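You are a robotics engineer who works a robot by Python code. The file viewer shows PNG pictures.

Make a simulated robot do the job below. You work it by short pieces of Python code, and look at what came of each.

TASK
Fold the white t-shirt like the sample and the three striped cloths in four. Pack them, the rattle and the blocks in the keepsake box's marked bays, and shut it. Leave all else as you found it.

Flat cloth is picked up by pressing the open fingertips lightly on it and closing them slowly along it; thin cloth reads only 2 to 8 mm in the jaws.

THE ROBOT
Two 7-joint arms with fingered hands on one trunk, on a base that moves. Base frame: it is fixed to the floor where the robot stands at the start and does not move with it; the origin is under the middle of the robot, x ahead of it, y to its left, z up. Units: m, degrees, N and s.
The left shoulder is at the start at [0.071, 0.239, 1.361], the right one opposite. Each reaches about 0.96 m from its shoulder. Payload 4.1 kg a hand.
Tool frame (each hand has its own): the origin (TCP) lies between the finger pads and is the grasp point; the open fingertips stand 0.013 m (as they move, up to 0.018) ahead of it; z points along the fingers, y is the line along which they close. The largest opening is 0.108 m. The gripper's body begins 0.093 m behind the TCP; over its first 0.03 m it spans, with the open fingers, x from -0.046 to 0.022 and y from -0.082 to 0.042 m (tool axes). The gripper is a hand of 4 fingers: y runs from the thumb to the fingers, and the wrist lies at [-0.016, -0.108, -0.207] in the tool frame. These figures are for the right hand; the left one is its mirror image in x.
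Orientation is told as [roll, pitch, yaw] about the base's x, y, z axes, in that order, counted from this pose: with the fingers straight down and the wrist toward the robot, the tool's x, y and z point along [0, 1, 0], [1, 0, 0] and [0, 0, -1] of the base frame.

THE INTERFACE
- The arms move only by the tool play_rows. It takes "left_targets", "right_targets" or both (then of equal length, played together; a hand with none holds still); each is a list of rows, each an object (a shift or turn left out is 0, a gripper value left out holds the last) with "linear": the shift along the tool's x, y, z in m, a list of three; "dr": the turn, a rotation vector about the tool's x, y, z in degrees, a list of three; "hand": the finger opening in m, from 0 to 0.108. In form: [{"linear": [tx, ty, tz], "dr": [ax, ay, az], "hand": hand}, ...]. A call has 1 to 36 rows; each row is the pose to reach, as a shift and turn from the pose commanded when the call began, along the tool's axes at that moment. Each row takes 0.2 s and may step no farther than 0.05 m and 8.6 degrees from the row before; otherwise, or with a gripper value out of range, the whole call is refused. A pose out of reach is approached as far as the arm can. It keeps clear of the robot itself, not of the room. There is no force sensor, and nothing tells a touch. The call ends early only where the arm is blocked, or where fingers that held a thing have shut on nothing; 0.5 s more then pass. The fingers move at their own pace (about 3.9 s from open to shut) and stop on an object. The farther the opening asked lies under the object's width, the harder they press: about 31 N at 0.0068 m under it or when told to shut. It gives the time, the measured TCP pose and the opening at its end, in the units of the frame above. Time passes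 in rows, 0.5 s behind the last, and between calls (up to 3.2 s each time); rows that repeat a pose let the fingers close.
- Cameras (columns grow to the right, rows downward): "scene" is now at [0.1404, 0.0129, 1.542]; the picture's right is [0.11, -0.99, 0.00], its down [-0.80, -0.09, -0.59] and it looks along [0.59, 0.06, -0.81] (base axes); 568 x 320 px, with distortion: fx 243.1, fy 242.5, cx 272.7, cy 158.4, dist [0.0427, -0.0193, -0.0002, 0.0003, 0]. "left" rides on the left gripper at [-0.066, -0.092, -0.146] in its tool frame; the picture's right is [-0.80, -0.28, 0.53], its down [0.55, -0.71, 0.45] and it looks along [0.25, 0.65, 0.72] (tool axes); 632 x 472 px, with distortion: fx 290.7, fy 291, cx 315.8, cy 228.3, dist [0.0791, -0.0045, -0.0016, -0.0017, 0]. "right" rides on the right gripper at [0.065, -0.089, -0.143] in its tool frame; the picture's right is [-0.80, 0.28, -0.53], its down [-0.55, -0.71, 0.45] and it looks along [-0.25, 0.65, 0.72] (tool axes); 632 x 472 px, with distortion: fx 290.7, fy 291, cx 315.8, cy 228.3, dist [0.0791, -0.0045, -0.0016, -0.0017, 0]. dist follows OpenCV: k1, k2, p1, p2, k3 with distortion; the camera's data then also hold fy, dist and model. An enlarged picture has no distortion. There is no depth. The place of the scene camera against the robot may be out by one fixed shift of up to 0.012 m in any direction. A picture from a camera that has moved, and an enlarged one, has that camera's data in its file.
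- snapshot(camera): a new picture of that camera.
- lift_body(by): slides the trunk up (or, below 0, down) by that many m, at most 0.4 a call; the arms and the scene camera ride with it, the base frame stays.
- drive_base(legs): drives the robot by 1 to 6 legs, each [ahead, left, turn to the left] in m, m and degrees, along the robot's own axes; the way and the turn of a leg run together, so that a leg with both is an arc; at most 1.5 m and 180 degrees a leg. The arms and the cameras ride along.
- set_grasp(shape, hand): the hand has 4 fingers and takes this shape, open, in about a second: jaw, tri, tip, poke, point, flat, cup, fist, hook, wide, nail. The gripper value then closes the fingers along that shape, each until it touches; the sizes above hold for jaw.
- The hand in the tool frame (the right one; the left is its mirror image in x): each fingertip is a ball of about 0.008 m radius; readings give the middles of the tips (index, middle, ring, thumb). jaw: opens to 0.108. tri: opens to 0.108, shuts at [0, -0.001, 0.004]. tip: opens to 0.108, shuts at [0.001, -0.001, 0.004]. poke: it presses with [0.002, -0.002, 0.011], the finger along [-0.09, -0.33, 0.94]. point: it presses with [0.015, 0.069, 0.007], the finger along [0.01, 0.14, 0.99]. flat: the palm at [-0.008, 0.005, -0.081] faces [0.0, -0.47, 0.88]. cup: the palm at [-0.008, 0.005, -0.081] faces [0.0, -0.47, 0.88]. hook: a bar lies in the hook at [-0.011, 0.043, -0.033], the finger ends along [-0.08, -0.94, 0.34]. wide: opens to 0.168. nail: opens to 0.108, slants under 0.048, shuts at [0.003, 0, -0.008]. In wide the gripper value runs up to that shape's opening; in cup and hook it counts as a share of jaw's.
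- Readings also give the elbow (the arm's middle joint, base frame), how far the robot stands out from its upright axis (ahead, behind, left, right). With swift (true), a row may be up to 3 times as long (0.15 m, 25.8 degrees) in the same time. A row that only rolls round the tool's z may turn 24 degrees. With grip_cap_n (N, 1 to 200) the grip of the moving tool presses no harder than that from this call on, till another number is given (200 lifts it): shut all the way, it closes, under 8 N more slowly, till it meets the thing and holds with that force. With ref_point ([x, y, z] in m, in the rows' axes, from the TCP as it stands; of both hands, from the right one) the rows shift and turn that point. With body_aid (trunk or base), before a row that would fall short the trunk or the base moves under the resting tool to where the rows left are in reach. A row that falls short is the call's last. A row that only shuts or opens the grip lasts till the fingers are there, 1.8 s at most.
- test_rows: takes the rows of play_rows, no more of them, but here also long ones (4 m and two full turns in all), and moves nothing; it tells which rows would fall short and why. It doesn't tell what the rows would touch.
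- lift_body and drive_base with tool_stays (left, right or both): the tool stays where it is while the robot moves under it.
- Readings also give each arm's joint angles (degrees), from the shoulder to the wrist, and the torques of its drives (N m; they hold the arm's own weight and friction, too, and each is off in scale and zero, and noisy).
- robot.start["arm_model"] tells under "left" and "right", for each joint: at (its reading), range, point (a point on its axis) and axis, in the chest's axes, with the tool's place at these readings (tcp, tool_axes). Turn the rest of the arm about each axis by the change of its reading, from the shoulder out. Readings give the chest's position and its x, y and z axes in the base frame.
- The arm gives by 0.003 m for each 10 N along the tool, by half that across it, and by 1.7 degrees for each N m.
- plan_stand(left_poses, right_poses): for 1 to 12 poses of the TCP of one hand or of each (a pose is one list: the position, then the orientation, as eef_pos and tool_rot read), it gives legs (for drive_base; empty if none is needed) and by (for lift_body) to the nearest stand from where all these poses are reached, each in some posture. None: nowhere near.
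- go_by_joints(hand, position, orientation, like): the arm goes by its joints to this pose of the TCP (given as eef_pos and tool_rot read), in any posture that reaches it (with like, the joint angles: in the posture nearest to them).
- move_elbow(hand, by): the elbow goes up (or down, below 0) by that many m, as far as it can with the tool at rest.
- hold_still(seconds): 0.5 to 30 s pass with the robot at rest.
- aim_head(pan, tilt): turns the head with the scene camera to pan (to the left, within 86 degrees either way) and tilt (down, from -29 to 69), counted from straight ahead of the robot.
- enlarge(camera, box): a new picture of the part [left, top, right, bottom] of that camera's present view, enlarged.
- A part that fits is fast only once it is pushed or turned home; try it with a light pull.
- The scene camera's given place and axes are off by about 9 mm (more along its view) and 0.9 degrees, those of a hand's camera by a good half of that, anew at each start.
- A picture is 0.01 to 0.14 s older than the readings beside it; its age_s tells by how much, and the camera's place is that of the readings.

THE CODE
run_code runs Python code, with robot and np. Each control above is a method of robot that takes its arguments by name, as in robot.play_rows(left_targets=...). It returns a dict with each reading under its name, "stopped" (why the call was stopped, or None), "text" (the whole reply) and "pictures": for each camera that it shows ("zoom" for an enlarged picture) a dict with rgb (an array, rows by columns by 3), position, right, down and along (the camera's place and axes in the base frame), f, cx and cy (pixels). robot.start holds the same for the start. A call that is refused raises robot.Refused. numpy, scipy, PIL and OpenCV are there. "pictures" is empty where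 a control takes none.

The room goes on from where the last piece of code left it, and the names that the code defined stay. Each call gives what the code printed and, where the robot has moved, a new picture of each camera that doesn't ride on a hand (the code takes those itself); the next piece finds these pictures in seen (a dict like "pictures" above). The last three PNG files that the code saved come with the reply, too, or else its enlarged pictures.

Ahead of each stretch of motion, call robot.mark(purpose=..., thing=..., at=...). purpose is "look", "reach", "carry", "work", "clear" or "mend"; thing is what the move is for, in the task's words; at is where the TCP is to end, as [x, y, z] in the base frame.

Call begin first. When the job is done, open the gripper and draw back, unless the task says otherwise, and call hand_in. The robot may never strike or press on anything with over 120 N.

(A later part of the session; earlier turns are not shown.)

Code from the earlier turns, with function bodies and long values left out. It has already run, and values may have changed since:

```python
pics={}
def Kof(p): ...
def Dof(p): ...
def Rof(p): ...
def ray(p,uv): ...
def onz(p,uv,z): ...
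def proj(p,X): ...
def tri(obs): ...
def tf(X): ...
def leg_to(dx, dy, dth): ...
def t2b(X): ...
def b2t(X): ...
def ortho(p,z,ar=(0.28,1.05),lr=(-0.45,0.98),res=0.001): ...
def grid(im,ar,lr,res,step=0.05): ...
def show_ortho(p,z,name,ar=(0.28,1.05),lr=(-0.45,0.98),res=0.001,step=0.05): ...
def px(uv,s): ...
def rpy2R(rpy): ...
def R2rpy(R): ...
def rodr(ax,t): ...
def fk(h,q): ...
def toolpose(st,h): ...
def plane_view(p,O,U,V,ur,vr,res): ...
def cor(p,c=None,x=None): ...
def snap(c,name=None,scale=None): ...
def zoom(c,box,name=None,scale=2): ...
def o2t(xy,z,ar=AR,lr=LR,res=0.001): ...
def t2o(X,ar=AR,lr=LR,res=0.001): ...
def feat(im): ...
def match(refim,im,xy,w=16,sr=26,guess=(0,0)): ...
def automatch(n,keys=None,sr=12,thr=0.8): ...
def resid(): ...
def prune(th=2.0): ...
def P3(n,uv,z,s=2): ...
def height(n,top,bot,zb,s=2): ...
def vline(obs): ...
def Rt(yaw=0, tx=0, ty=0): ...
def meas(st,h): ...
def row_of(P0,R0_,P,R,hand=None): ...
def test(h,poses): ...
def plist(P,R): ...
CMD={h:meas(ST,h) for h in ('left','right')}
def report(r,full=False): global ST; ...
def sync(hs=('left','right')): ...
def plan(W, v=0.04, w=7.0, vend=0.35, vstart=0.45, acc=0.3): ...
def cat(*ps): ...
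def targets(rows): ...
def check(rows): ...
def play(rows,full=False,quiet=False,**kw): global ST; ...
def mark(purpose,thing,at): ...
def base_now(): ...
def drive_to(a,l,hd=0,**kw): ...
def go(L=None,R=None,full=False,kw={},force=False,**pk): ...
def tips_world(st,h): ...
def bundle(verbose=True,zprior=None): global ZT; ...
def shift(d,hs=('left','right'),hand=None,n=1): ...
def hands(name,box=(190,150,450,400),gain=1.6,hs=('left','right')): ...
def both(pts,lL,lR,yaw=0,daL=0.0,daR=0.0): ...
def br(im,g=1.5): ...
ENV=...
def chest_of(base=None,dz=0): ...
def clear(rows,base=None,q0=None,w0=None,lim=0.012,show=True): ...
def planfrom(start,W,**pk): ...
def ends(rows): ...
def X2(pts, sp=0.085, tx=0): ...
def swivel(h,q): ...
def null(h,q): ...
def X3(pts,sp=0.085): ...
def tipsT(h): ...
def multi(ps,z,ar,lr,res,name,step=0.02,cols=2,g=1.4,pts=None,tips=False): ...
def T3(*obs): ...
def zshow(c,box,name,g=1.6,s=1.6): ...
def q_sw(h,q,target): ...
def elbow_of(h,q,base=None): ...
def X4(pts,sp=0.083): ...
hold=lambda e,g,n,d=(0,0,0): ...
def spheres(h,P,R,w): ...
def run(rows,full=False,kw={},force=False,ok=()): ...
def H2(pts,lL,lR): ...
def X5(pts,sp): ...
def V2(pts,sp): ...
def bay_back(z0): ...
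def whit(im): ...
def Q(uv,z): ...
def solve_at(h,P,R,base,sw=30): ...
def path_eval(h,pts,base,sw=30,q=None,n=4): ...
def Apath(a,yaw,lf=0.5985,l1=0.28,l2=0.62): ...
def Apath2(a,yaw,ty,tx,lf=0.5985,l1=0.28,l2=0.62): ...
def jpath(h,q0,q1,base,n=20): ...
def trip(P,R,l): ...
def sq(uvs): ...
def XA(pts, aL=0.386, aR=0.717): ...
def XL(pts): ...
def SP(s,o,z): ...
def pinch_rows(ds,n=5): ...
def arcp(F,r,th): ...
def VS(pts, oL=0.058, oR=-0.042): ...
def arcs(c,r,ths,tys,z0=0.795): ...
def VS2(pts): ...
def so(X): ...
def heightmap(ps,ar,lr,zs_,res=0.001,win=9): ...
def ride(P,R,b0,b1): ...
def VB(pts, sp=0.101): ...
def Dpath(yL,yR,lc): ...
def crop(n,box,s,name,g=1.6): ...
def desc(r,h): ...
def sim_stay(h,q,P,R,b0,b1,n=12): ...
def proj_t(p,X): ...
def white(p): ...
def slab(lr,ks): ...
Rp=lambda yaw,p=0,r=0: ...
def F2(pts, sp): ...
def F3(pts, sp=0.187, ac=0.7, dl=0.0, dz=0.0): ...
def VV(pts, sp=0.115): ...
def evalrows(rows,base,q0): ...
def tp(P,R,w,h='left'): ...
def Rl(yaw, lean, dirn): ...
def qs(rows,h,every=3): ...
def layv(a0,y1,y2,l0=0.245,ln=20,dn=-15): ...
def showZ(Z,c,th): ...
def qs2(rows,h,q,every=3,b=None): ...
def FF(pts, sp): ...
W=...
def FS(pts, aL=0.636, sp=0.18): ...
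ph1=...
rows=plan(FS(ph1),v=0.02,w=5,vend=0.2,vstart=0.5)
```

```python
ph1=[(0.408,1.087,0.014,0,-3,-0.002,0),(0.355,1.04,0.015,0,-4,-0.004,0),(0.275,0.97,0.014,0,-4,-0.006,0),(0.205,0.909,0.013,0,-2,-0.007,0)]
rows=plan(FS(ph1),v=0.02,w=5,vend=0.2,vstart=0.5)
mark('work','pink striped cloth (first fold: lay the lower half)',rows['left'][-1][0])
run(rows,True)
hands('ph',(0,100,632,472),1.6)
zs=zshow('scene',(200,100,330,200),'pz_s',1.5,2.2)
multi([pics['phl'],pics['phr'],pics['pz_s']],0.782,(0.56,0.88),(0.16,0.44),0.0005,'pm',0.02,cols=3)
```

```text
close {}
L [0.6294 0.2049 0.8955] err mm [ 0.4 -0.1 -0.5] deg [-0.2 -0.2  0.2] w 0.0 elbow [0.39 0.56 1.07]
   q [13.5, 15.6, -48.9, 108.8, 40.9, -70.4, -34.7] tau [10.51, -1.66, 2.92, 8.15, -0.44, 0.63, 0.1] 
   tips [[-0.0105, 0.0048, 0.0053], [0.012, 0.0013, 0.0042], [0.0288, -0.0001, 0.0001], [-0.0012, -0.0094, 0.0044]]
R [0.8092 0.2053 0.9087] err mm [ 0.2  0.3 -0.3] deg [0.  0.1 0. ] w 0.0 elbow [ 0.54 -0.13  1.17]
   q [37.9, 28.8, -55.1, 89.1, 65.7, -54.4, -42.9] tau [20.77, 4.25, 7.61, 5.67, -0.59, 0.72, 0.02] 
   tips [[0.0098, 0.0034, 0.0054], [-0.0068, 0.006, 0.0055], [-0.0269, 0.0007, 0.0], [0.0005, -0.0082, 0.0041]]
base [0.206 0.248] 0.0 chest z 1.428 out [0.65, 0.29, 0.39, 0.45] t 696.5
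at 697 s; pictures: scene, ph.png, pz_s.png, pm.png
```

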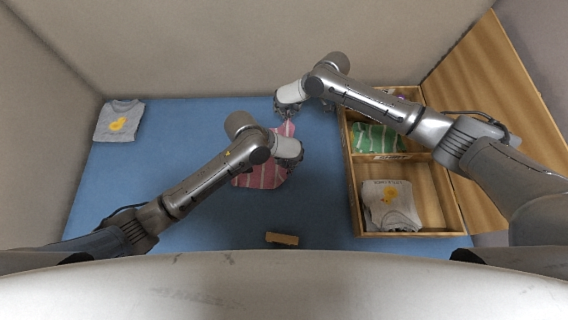

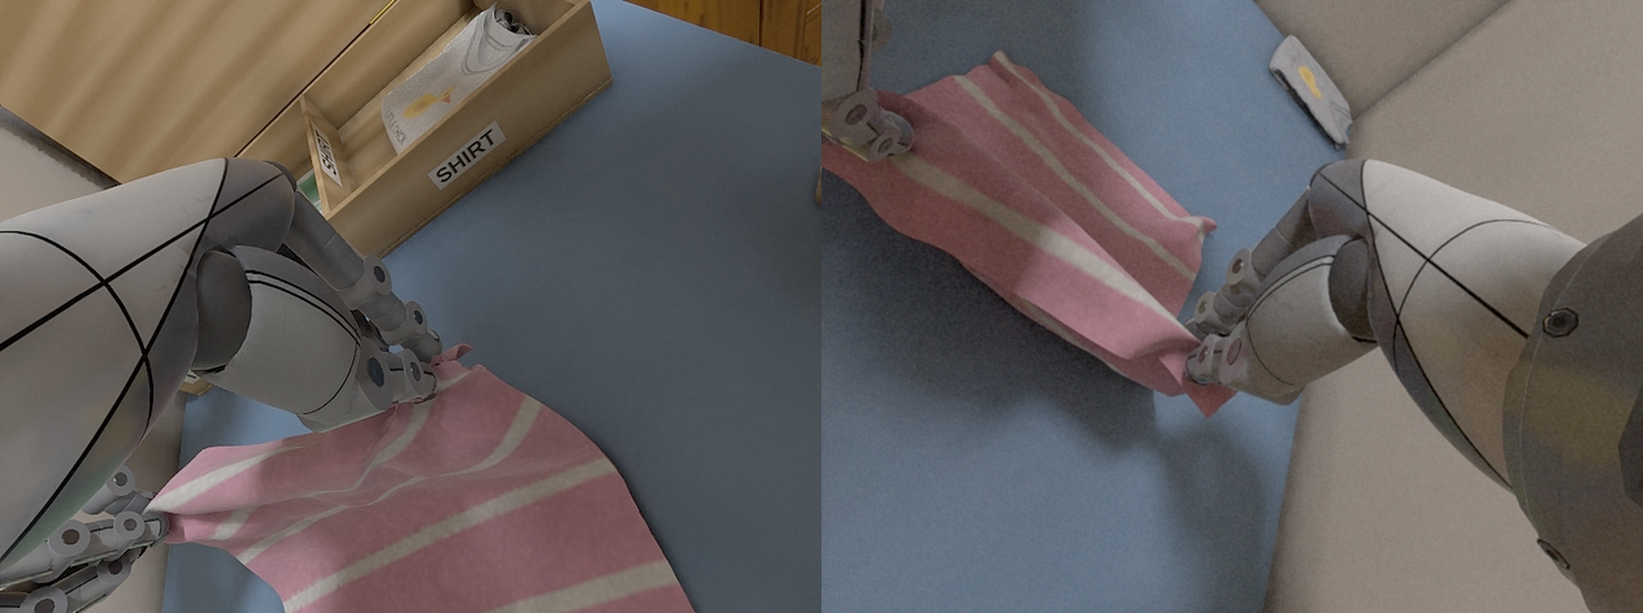

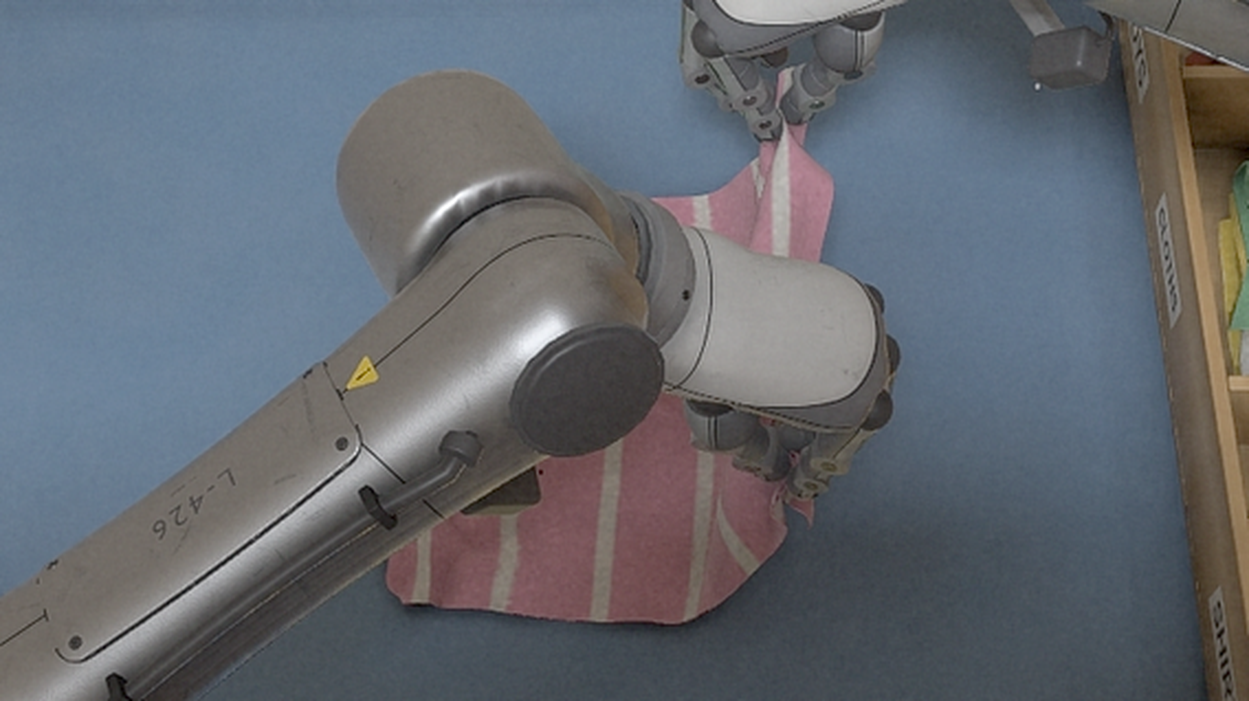

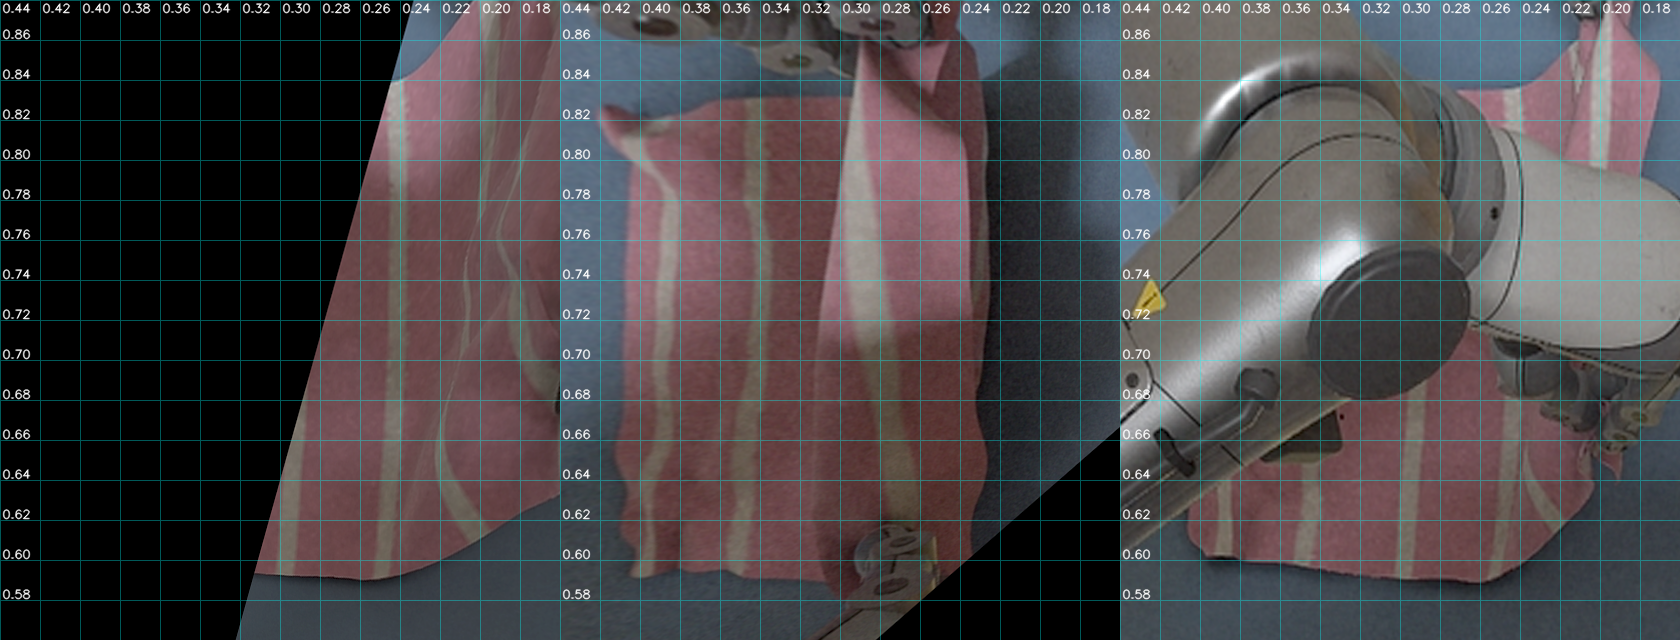

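```python
ph2=[(0.25,0.901,0.012,0.002,-3,-0.010,0),(0.29,0.872,0.009,0.005,-5,-0.015,0),(0.323,0.832,0.004,0.008,-7,-0.018,0),(0.343,0.804,0.001,0.010,-8,-0.019,0)]
rows=plan(FS(ph2),v=0.016,w=5,vend=0.25,vstart=0.4); print(check(rows)); clear(rows,lim=0.05)
mark('work','pink striped cloth (first fold: upper half over the lower)',rows['left'][-1][0])
run(rows,True)
hands('ph',(0,100,632,472),1.6)
zs=zshow('scene',(200,110,310,200),'pz_s',1.5,2.2)
multi([pics['phl'],pics['phr'],pics['pz_s']],0.784,(0.56,0.88),(0.18,0.46),0.0005,'pm',0.02,cols=3,tips=True)
```

```text
(14, ['every row is in reach'])
left ik worst [0.    0.014 1.   ] q end [  6.  29. -42. 101.  62. -56. -60.] elbow end [0.35 0.65 1.09] l range [0.56 0.65]
right ik worst [0.    0.011 1.   ] q end [ 43.   4. -64.  57.  56. -45. -42.] elbow end [0.55 0.04 1.15] l range [-0.12  0.04]
close: {('left', 'table'): (0.024, 13, 13), ('right', 'table'): (0.028, 13, 4)}
close {}
L [0.6167 0.3344 0.8026] err mm [-0.3  1.4 -0.4] deg [-0.2 -0.2 -0. ] w 0.0 elbow [0.35 0.65 1.09]
   q [6.1, 28.6, -42.4, 101.0, 61.4, -55.6, -59.3] tau [9.4, 3.02, 3.65, 7.75, -0.14, 0.33, 0.09] 
   tips [[-0.0105, 0.0048, 0.0053], [0.012, 0.0013, 0.0042], [0.0288, -0.0001, 0.0001], [-0.0012, -0.0094, 0.0044]]
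R [0.7965 0.3436 0.8039] err mm [-0.5  0.6 -0.1] deg [ 0.2 -0.2 -0.1] w 0.0 elbow [0.55 0.04 1.15]
   q [42.0, 4.4, -64.2, 58.4, 55.3, -45.7, -41.3] tau [20.21, -2.18, 4.88, 5.47, -0.63, 0.63, -0.06] 
   tips [[0.0098, 0.0034, 0.0054], [-0.0068, 0.006, 0.0055], [-0.0269, 0.0007, 0.0], [0.0005, -0.0082, 0.0041]]
base [0.206 0.248] 0.0 chest z 1.428 out [0.63, 0.29, 0.49, 0.3] t 700.6
at 701 s; pictures: scene, ph.png, pz_s.png, pm.png
```

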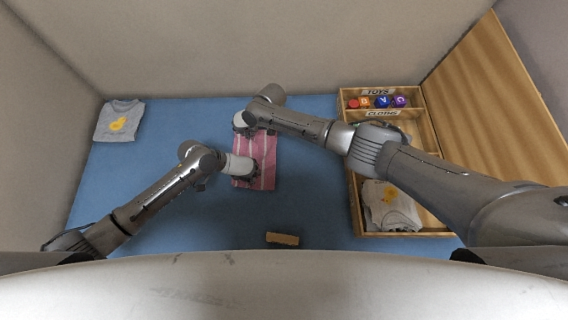

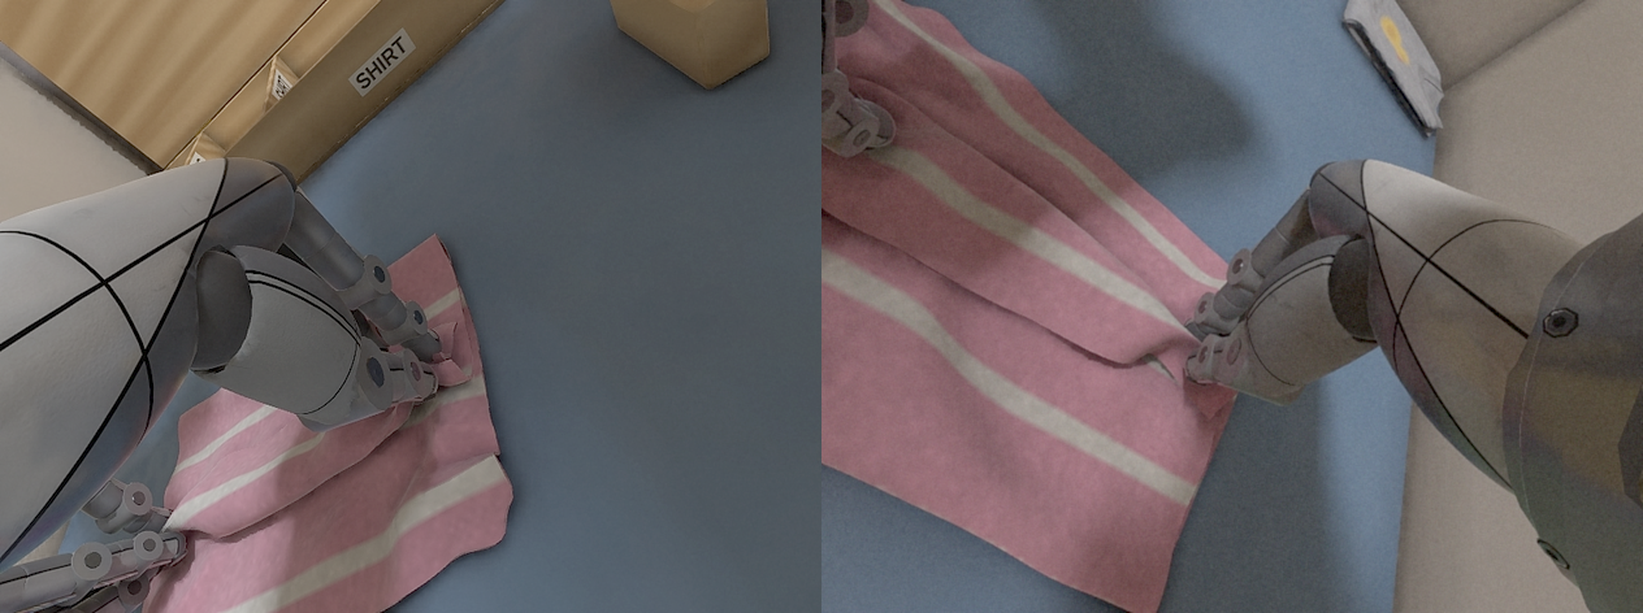

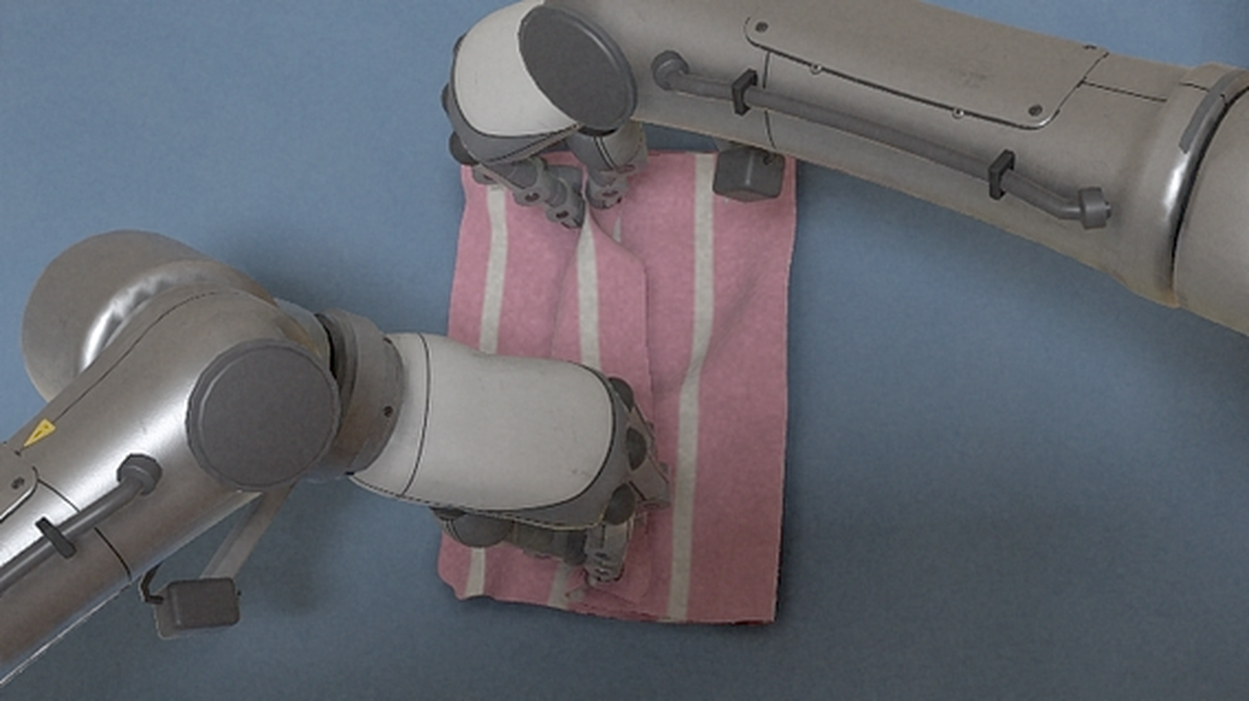

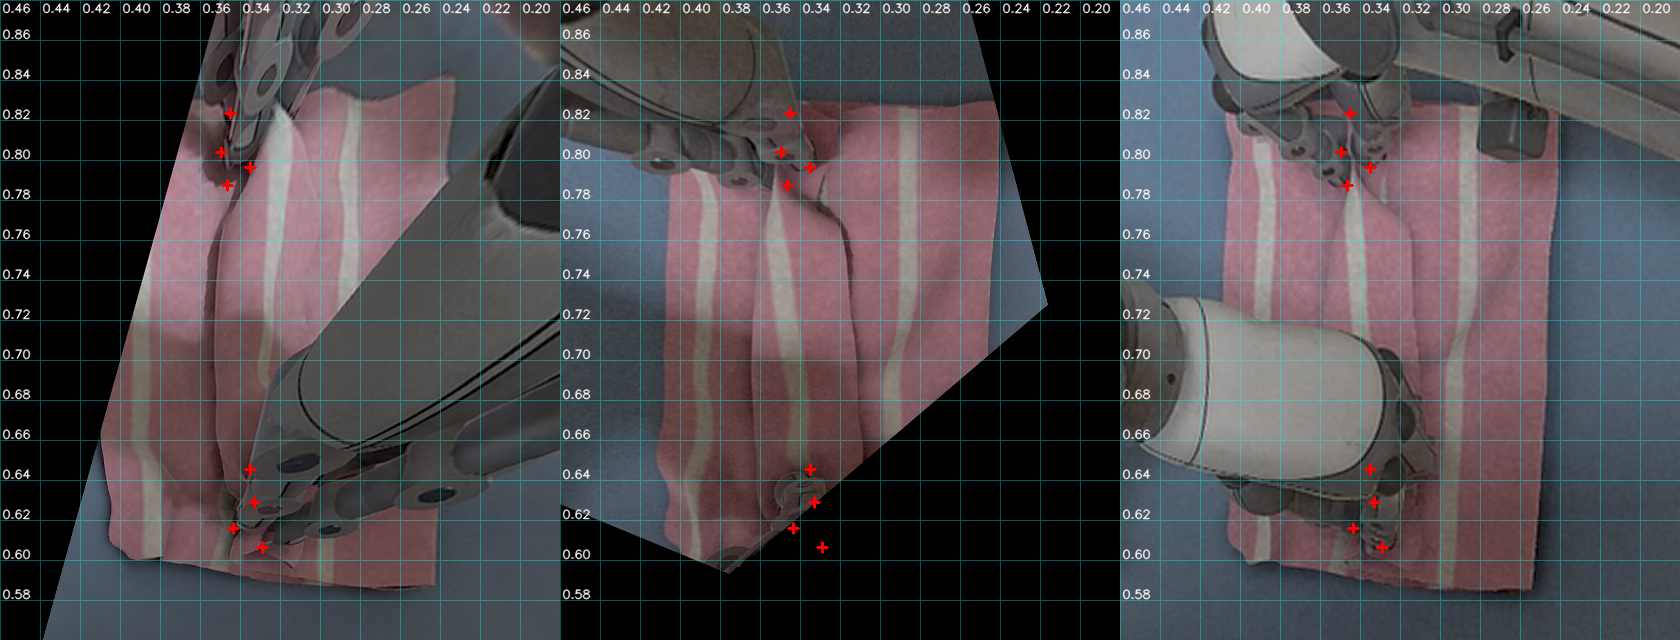

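```python
mark('clear','pink striped cloth',CMD['left'][0]+np.array([0,0,0.004]))
rows={h:[(CMD[h][0]+np.array([0,-0.002,0.006])*(i+1)/7,CMD[h][1],0.04) for i in range(7)] for h in CMD}
run(rows,True)
hands('ph',(60,130,540,472),1.6)
zs=zshow('scene',(200,110,310,200),'pz_s',1.5,2.2)
multi([pics['phl'],pics['phr'],pics['pz_s']],0.784,(0.56,0.88),(0.18,0.46),0.0005,'pm',0.02,cols=3,tips=True)
```

```text
close {}
L [0.6168 0.331  0.809 ] err mm [-0.2  0.   0. ] deg [-0.2 -0.2 -0. ] w 0.0408 elbow [0.35 0.65 1.09]
   q [6.1, 28.6, -42.5, 102.1, 60.8, -56.1, -58.1] tau [10.37, 3.06, 3.64, 7.81, -0.22, 0.35, 0.09] 
   tips [[-0.0078, 0.0271, 0.0046], [0.0099, 0.0278, 0.004], [0.0283, 0.0282, -0.0002], [0.0021, -0.0295, 0.0035]]
R [0.7968 0.3417 0.8095] err mm [-0.2  0.7 -0.5] deg [ 0.2 -0.2 -0.1] w 0.0407 elbow [0.55 0.03 1.15]
   q [41.9, 5.2, -64.0, 60.1, 54.8, -46.5, -40.4] tau [20.56, -2.24, 5.05, 5.82, -0.68, 0.65, -0.02] 
   tips [[0.0091, 0.0283, 0.0041], [-0.0104, 0.0277, 0.0038], [-0.0266, 0.0278, 0.0001], [-0.0015, -0.028, 0.0027]]
base [0.206 0.248] 0.0 chest z 1.4279 out [0.63, 0.29, 0.49, 0.31] t 703.7
at 704 s; pictures: scene, ph.png, pz_s.png, pm.png
```

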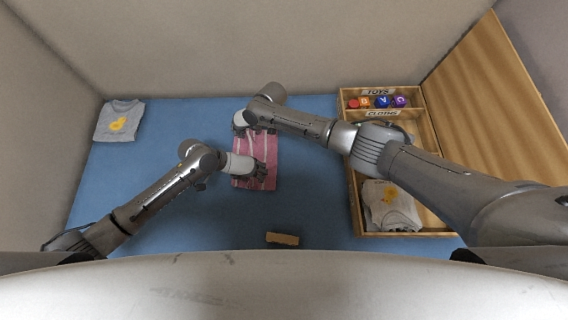

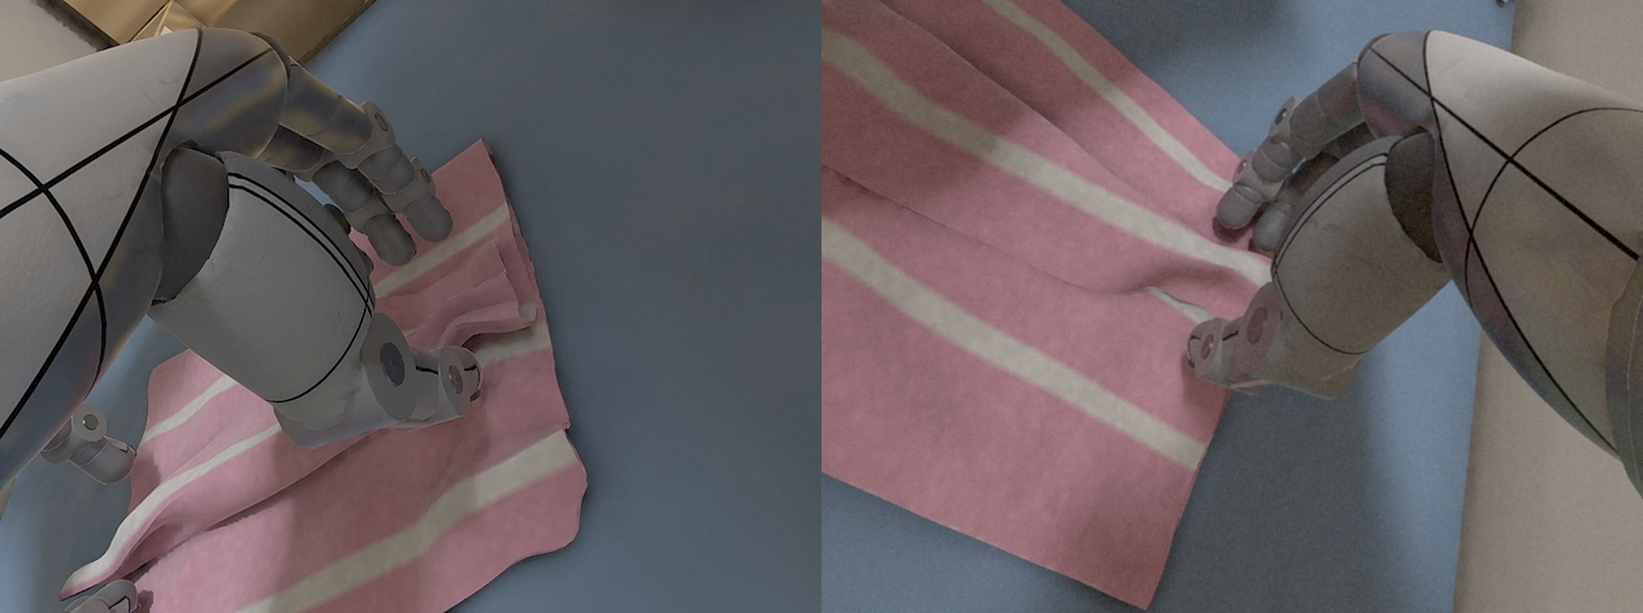

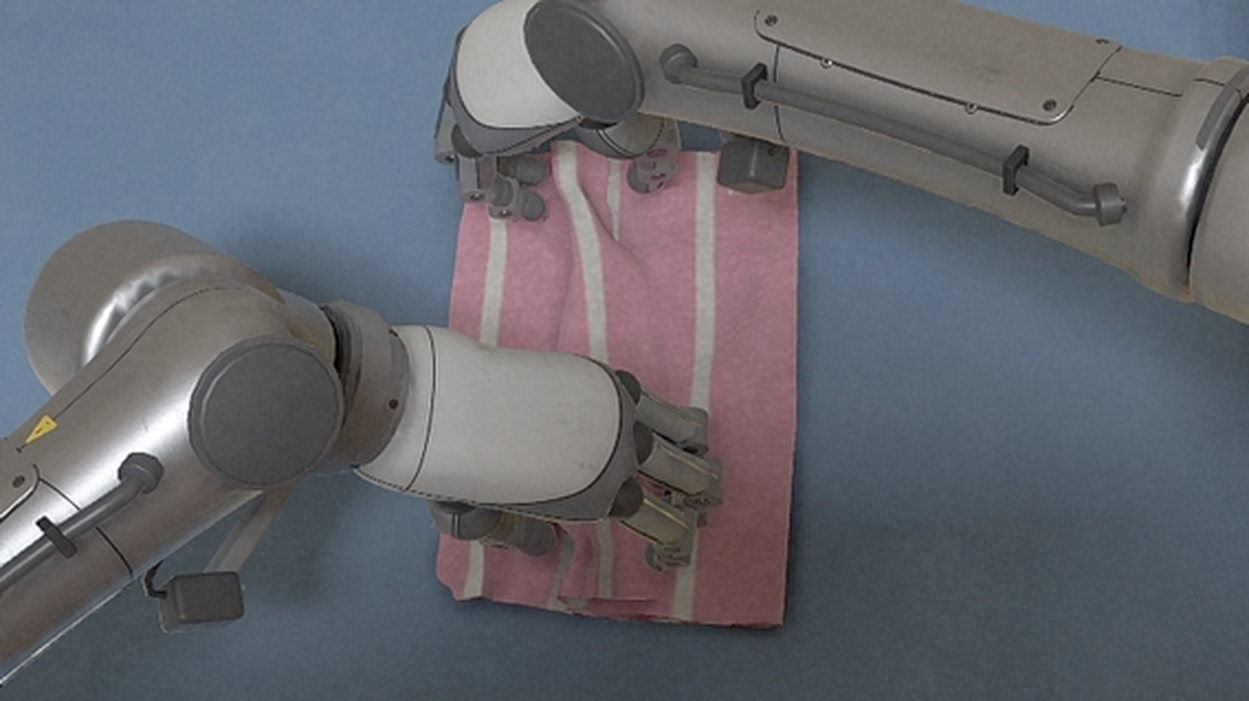

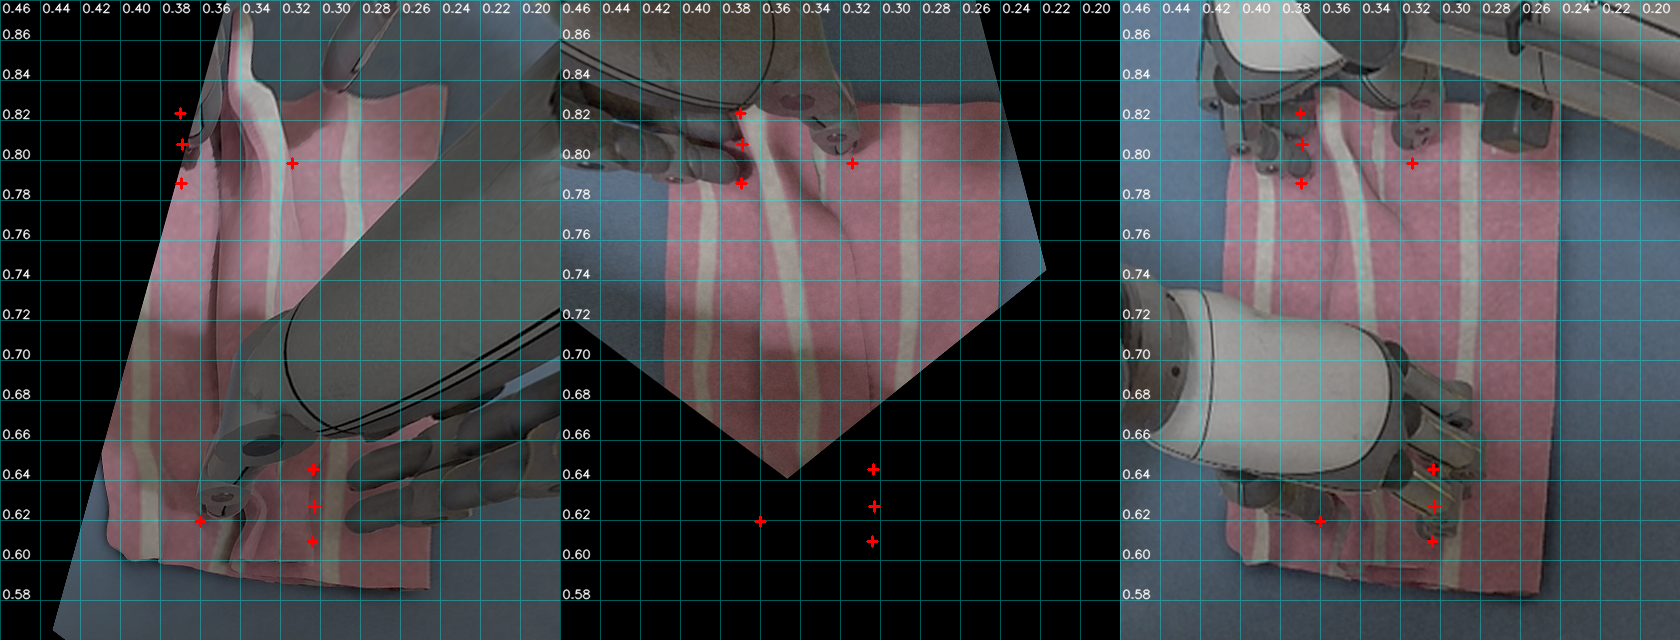

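```python
ENV['pink']=((0.585,0.835),(0.24,0.41),(0.78,0.795))
mark('work','pink striped cloth (roll the turned edge out)',(0.62,0.298,0.82))
W={'left':[((0.618,0.327,0.826),Rp(-90,1,-4),0.013),((0.62,0.295,0.825),Rt(-90),0.013)],'right':[((0.794,0.34,0.834),Rp(90,4,-3),0.013),((0.786,0.314,0.83),Rt(90),0.013)]}
rows=plan(W,v=0.012,w=4,vend=0.4)
for h in rows: rows[h]=[(P,R,0.04 if i<2 else 0.013) for i,(P,R,g) in enumerate(rows[h])]
print(len(rows['left'])); run(rows,True,ok=('pink',))
hands('ph',(100,150,540,472),1.6)
zs=zshow('scene',(200,110,310,200),'pz_s',1.5,2.2)
multi([pics['phl'],pics['phr'],pics['pz_s']],0.786,(0.57,0.85),(0.23,0.43),0.0004,'pm',0.02,cols=3,tips=True)
```

```text
7
close {('left', 'pink'): (0.003, 0, 3), ('right', 'pink'): (0.004, 0, 0)}
L [0.6202 0.2948 0.8251] err mm [ 0.2 -0.2  0.1] deg [-0.1 -0.1 -0.1] w 0.0124 elbow [0.37 0.61 1.08]
   q [9.2, 23.3, -46.3, 103.8, 47.7, -64.4, -44.8] tau [9.54, 1.51, 3.35, 8.35, -0.35, 0.58, 0.08] 
   tips [[-0.0076, 0.0115, 0.0031], [0.01, 0.0122, 0.0043], [0.028, 0.014, 0.0001], [-0.0014, -0.0089, 0.0017]]
R [0.7856 0.3145 0.8298] err mm [-0.4  0.5 -0.2] deg [-0.2 -0.1 -0.1] w 0.0138 elbow [ 0.55 -0.01  1.15]
   q [40.6, 11.0, -59.0, 66.2, 67.3, -50.8, -46.7] tau [21.39, -0.68, 5.58, 5.66, -0.37, 0.5, -0.01] 
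   tips [[0.0096, 0.0138, 0.0037], [-0.0098, 0.0135, 0.0031], [-0.0273, 0.0151, 0.0002], [0.001, -0.0145, 0.0035]]
base [0.206 0.248] 0.0 chest z 1.4284 out [0.64, 0.29, 0.45, 0.34] t 705.6
at 706 s; pictures: scene, ph.png, pz_s.png, pm.png
```

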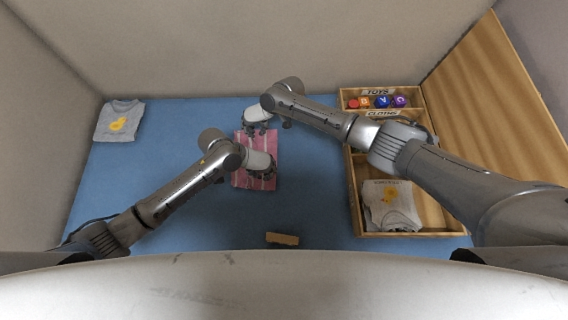

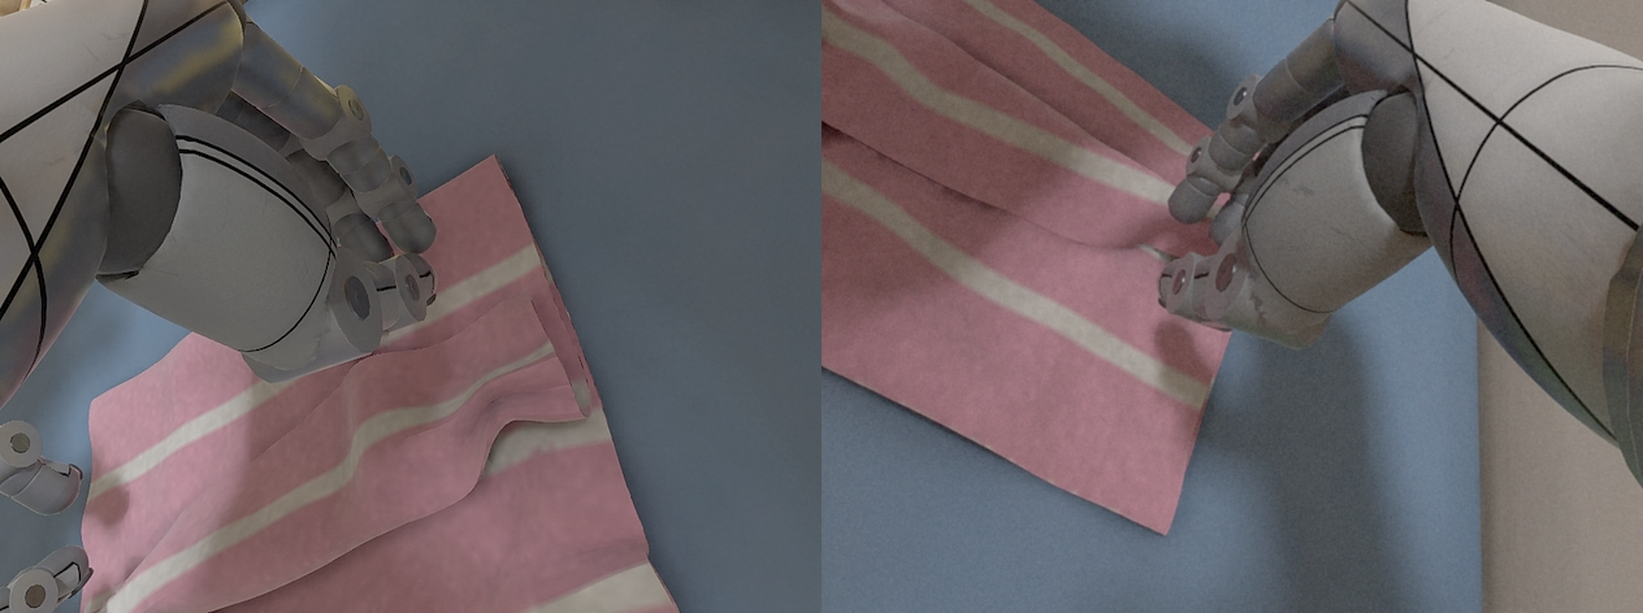

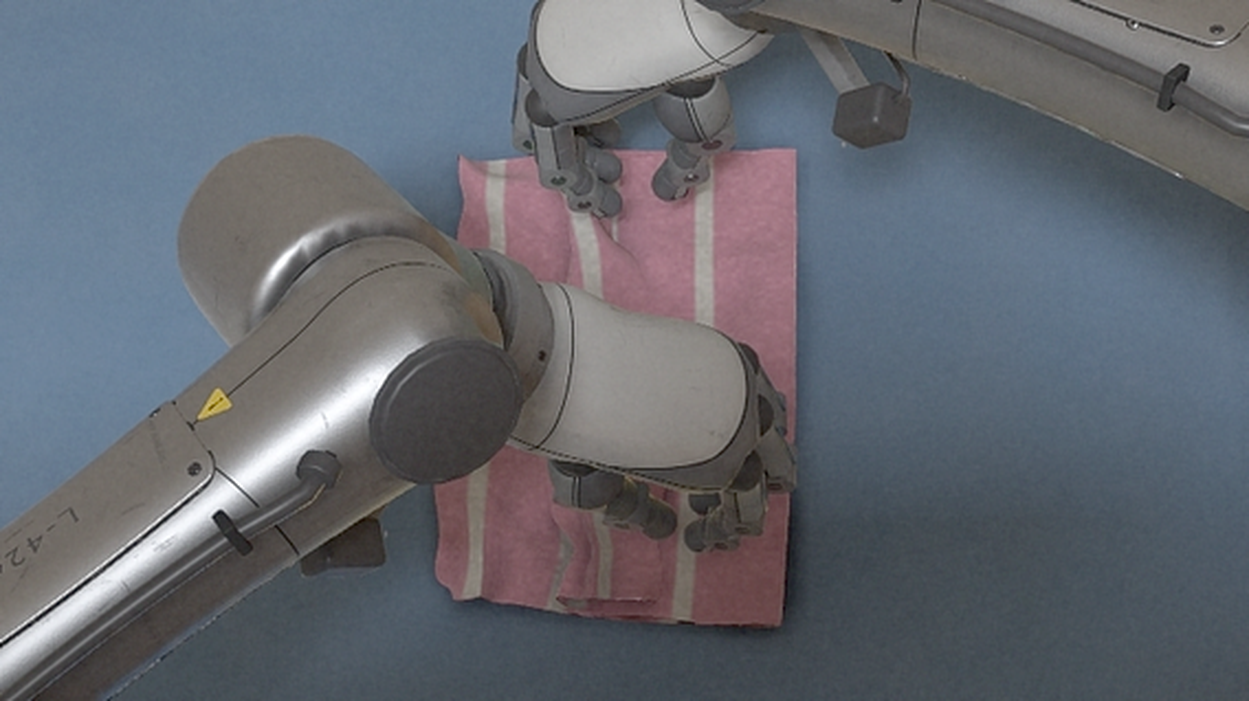

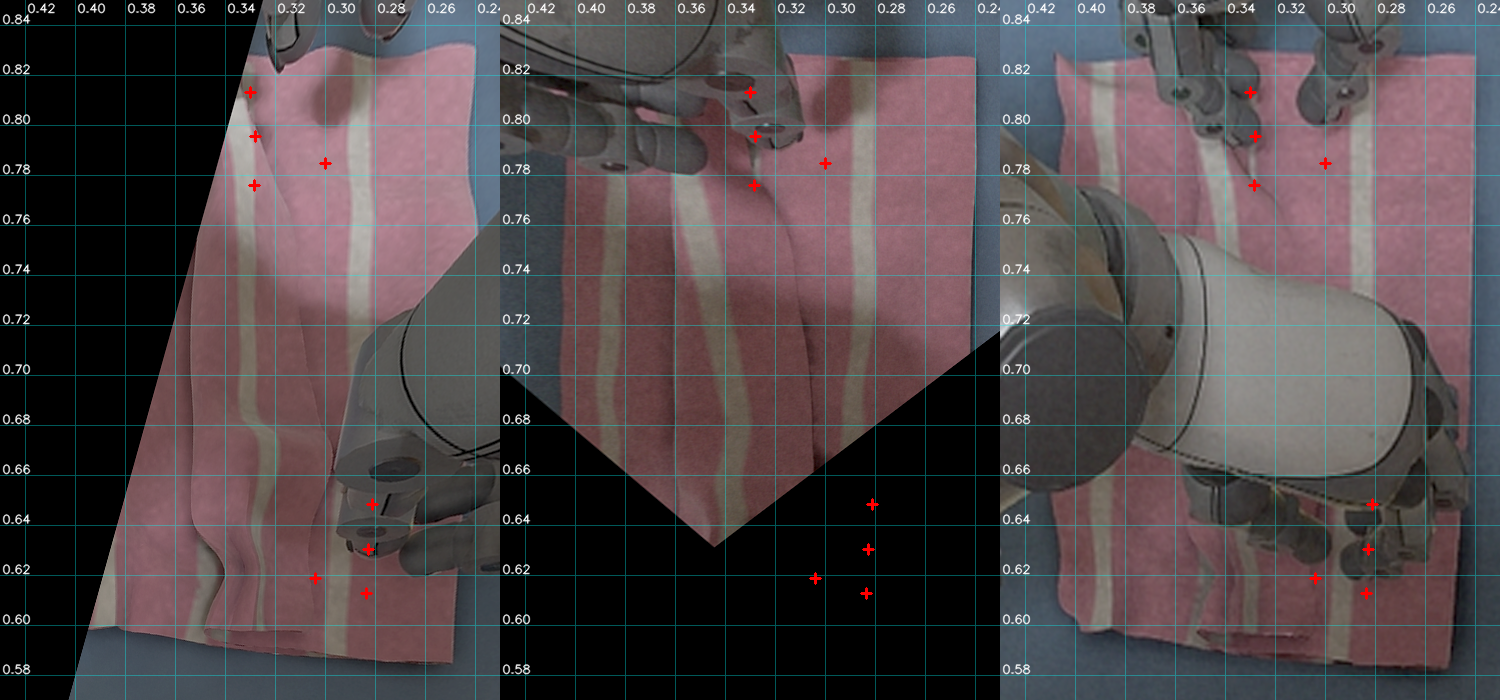

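```python
def spread(h,w,dz=0.0):
    anchor={'left':(0.622,0.287),'right':(0.778,0.304)}[h]; d={'left':0.0007,'right':0.0015}[h]
    half=w/2+0.008; r=np.degrees(np.arctan(d/(2*half)))
    return (np.array([anchor[0],anchor[1]+half,0.7932+d/2+dz]),Rp(-90 if h=='left' else 90,0,r),w)
down=plan({h:[(spread(h,0.013,0.015)[0],spread(h,0.013)[1],0.013),spread(h,0.013)] for h in CMD},v=0.012,vend=0.25)
wL=np.linspace(0.013,0.105,20)[1:]; wR=np.linspace(0.013,0.089,20)[1:]
S={'left':[spread('left',w) for w in wL],'right':[spread('right',w) for w in wR]}
mark('work','pink striped cloth (roll the turned edge out)',S['left'][-1][0])
rows=cat(down,{h:S[h][:9] for h in S}); print(check(cat(down,S)))
run(rows,True,ok=('pink',))
hands('ph',(100,150,540,472),1.6)
zs=zshow('scene',(200,110,310,200),'pz_s',1.5,2.2)
```

```text
(25, ['every row is in reach'])
close {('left', 'pink'): (-0.008, 4, 0), ('right', 'pink'): (-0.008, 4, 0)}
L [0.6215 0.323  0.7939] err mm [-0.5 -0.3  0.4] deg [ 0.  -0.2 -0.1] w 0.0588 elbow [0.37 0.62 1.08]
   q [9.0, 25.1, -46.2, 99.2, 50.5, -60.9, -49.5] tau [9.46, 2.2, 2.69, 6.74, -0.55, 0.13, 0.15] 
   tips [[-0.0082, 0.0377, 0.0045], [0.0107, 0.0384, 0.004], [0.0283, 0.0344, 0.0], [0.0028, -0.0351, 0.0034]]
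R [0.7782 0.3365 0.7942] err mm [0.2 0.  0.2] deg [ 0. -0. -0.] w 0.0534 elbow [0.55 0.03 1.14]
   q [40.7, 5.4, -59.0, 55.7, 70.1, -46.7, -53.6] tau [19.13, -1.57, 3.65, 5.46, -0.36, 0.43, 0.03] 
   tips [[0.0087, 0.0347, 0.0048], [-0.0103, 0.0335, 0.0038], [-0.0295, 0.0321, 0.0004], [-0.0037, -0.035, 0.0031]]
base [0.206 0.248] 0.0 chest z 1.4284 out [0.63, 0.29, 0.46, 0.31] t 709.1
at 710 s; pictures: scene, ph.png, pz_s.png
```

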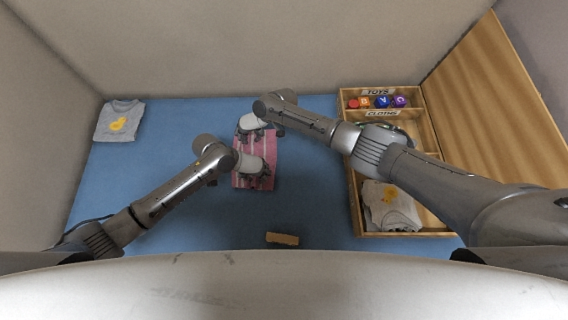

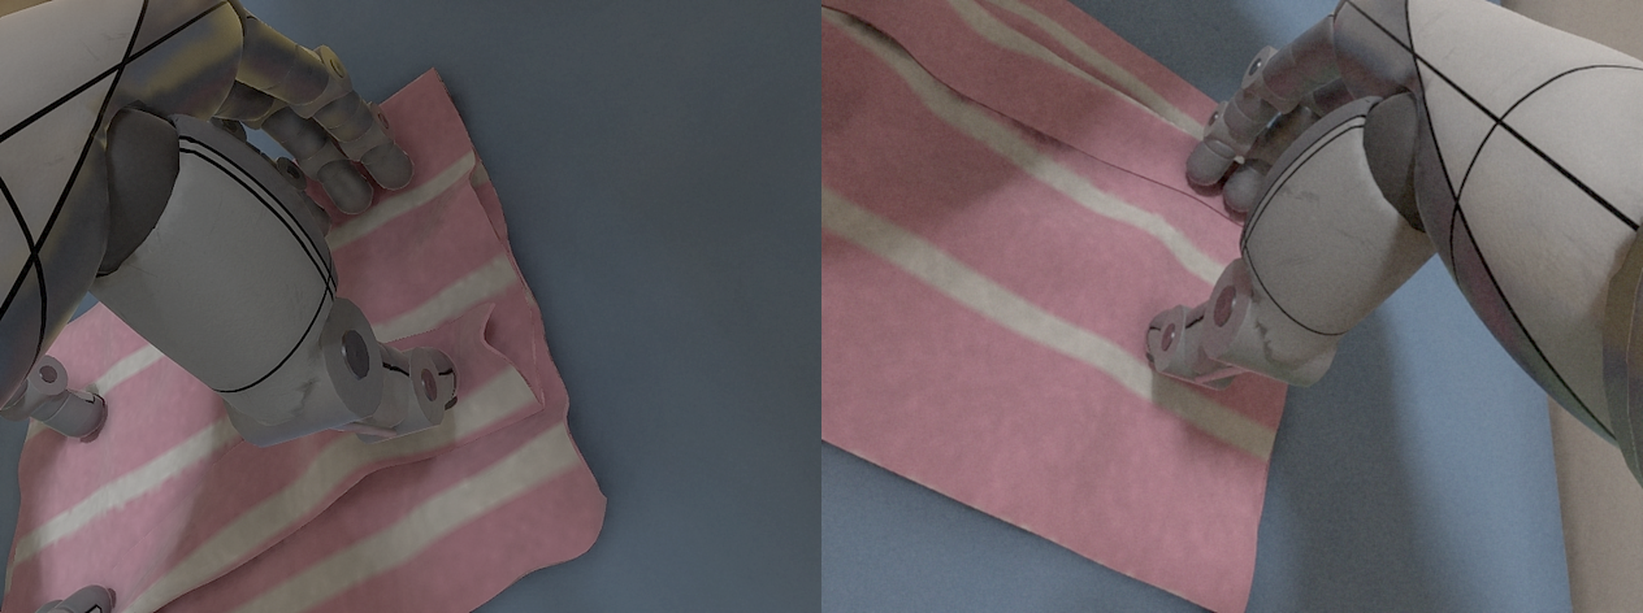

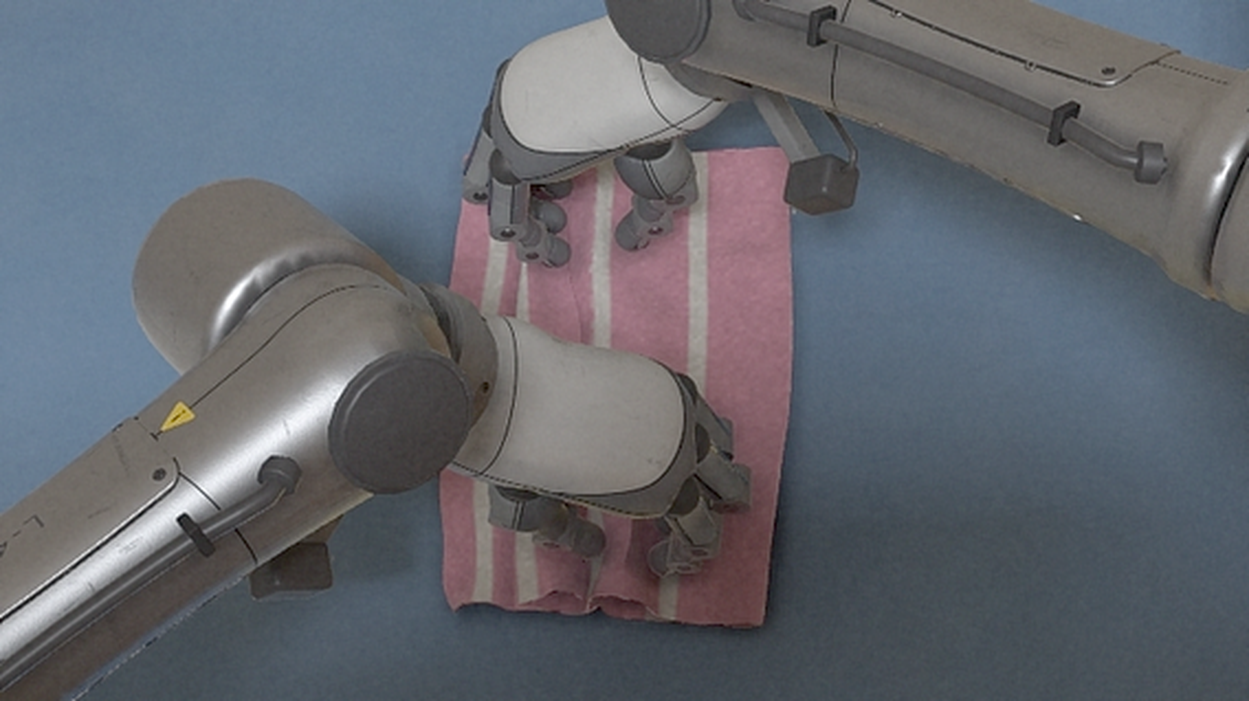

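```python
rest={h:S[h][9:] for h in S}
up={h:[(S[h][-1][0]+np.array([0,dl,dz]),S[h][-1][1],S[h][-1][2]) for dl,dz in [(0.0005,0.002),(0.002,0.010),(0.003,0.024),(0.003,0.035)]] for h in S}
run(cat(rest,up),True,ok=('pink',))
hands('ph',(60,150,580,472),1.6)
zs=zshow('scene',(200,110,310,200),'pz_s',1.5,2.2)
multi([pics['phl'],pics['phr'],pics['pz_s']],0.786,(0.57,0.85),(0.23,0.43),0.0004,'pm',0.02,cols=3,tips=True)
```

```text
close {('left', 'pink'): (-0.008, 0, 0), ('right', 'pink'): (-0.008, 0, 0)}
L [0.6223 0.3509 0.8284] err mm [ 0.3  0.4 -0.1] deg [ 0.1 -0.3 -0.1] w 0.105 elbow [0.36 0.65 1.09]
   q [8.1, 29.3, -43.3, 106.1, 52.9, -64.5, -48.1] tau [10.55, 3.03, 3.9, 7.2, -0.21, 0.43, 0.04] 
   tips [[-0.0088, 0.0599, 0.0039], [0.0104, 0.0601, 0.0034], [0.028, 0.06, 0.0002], [0.0072, -0.059, 0.0023]]
R [0.7779 0.36   0.829 ] err mm [-0.1  0.5  0. ] deg [ 0.1 -0.   0. ] w 0.0898 elbow [0.55 0.03 1.15]
   q [41.7, 5.8, -59.5, 62.1, 65.4, -49.5, -45.2] tau [20.3, -1.29, 5.41, 6.03, -0.5, 0.53, 0.01] 
   tips [[0.0091, 0.0521, 0.0046], [-0.0101, 0.0525, 0.0038], [-0.0273, 0.0528, 0.0009], [-0.0053, -0.0518, 0.003]]
base [0.206 0.248] 0.0 chest z 1.428 out [0.64, 0.29, 0.49, 0.31] t 713.9
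at 714 s; pictures: scene, ph.png, pz_s.png, pm.png
```

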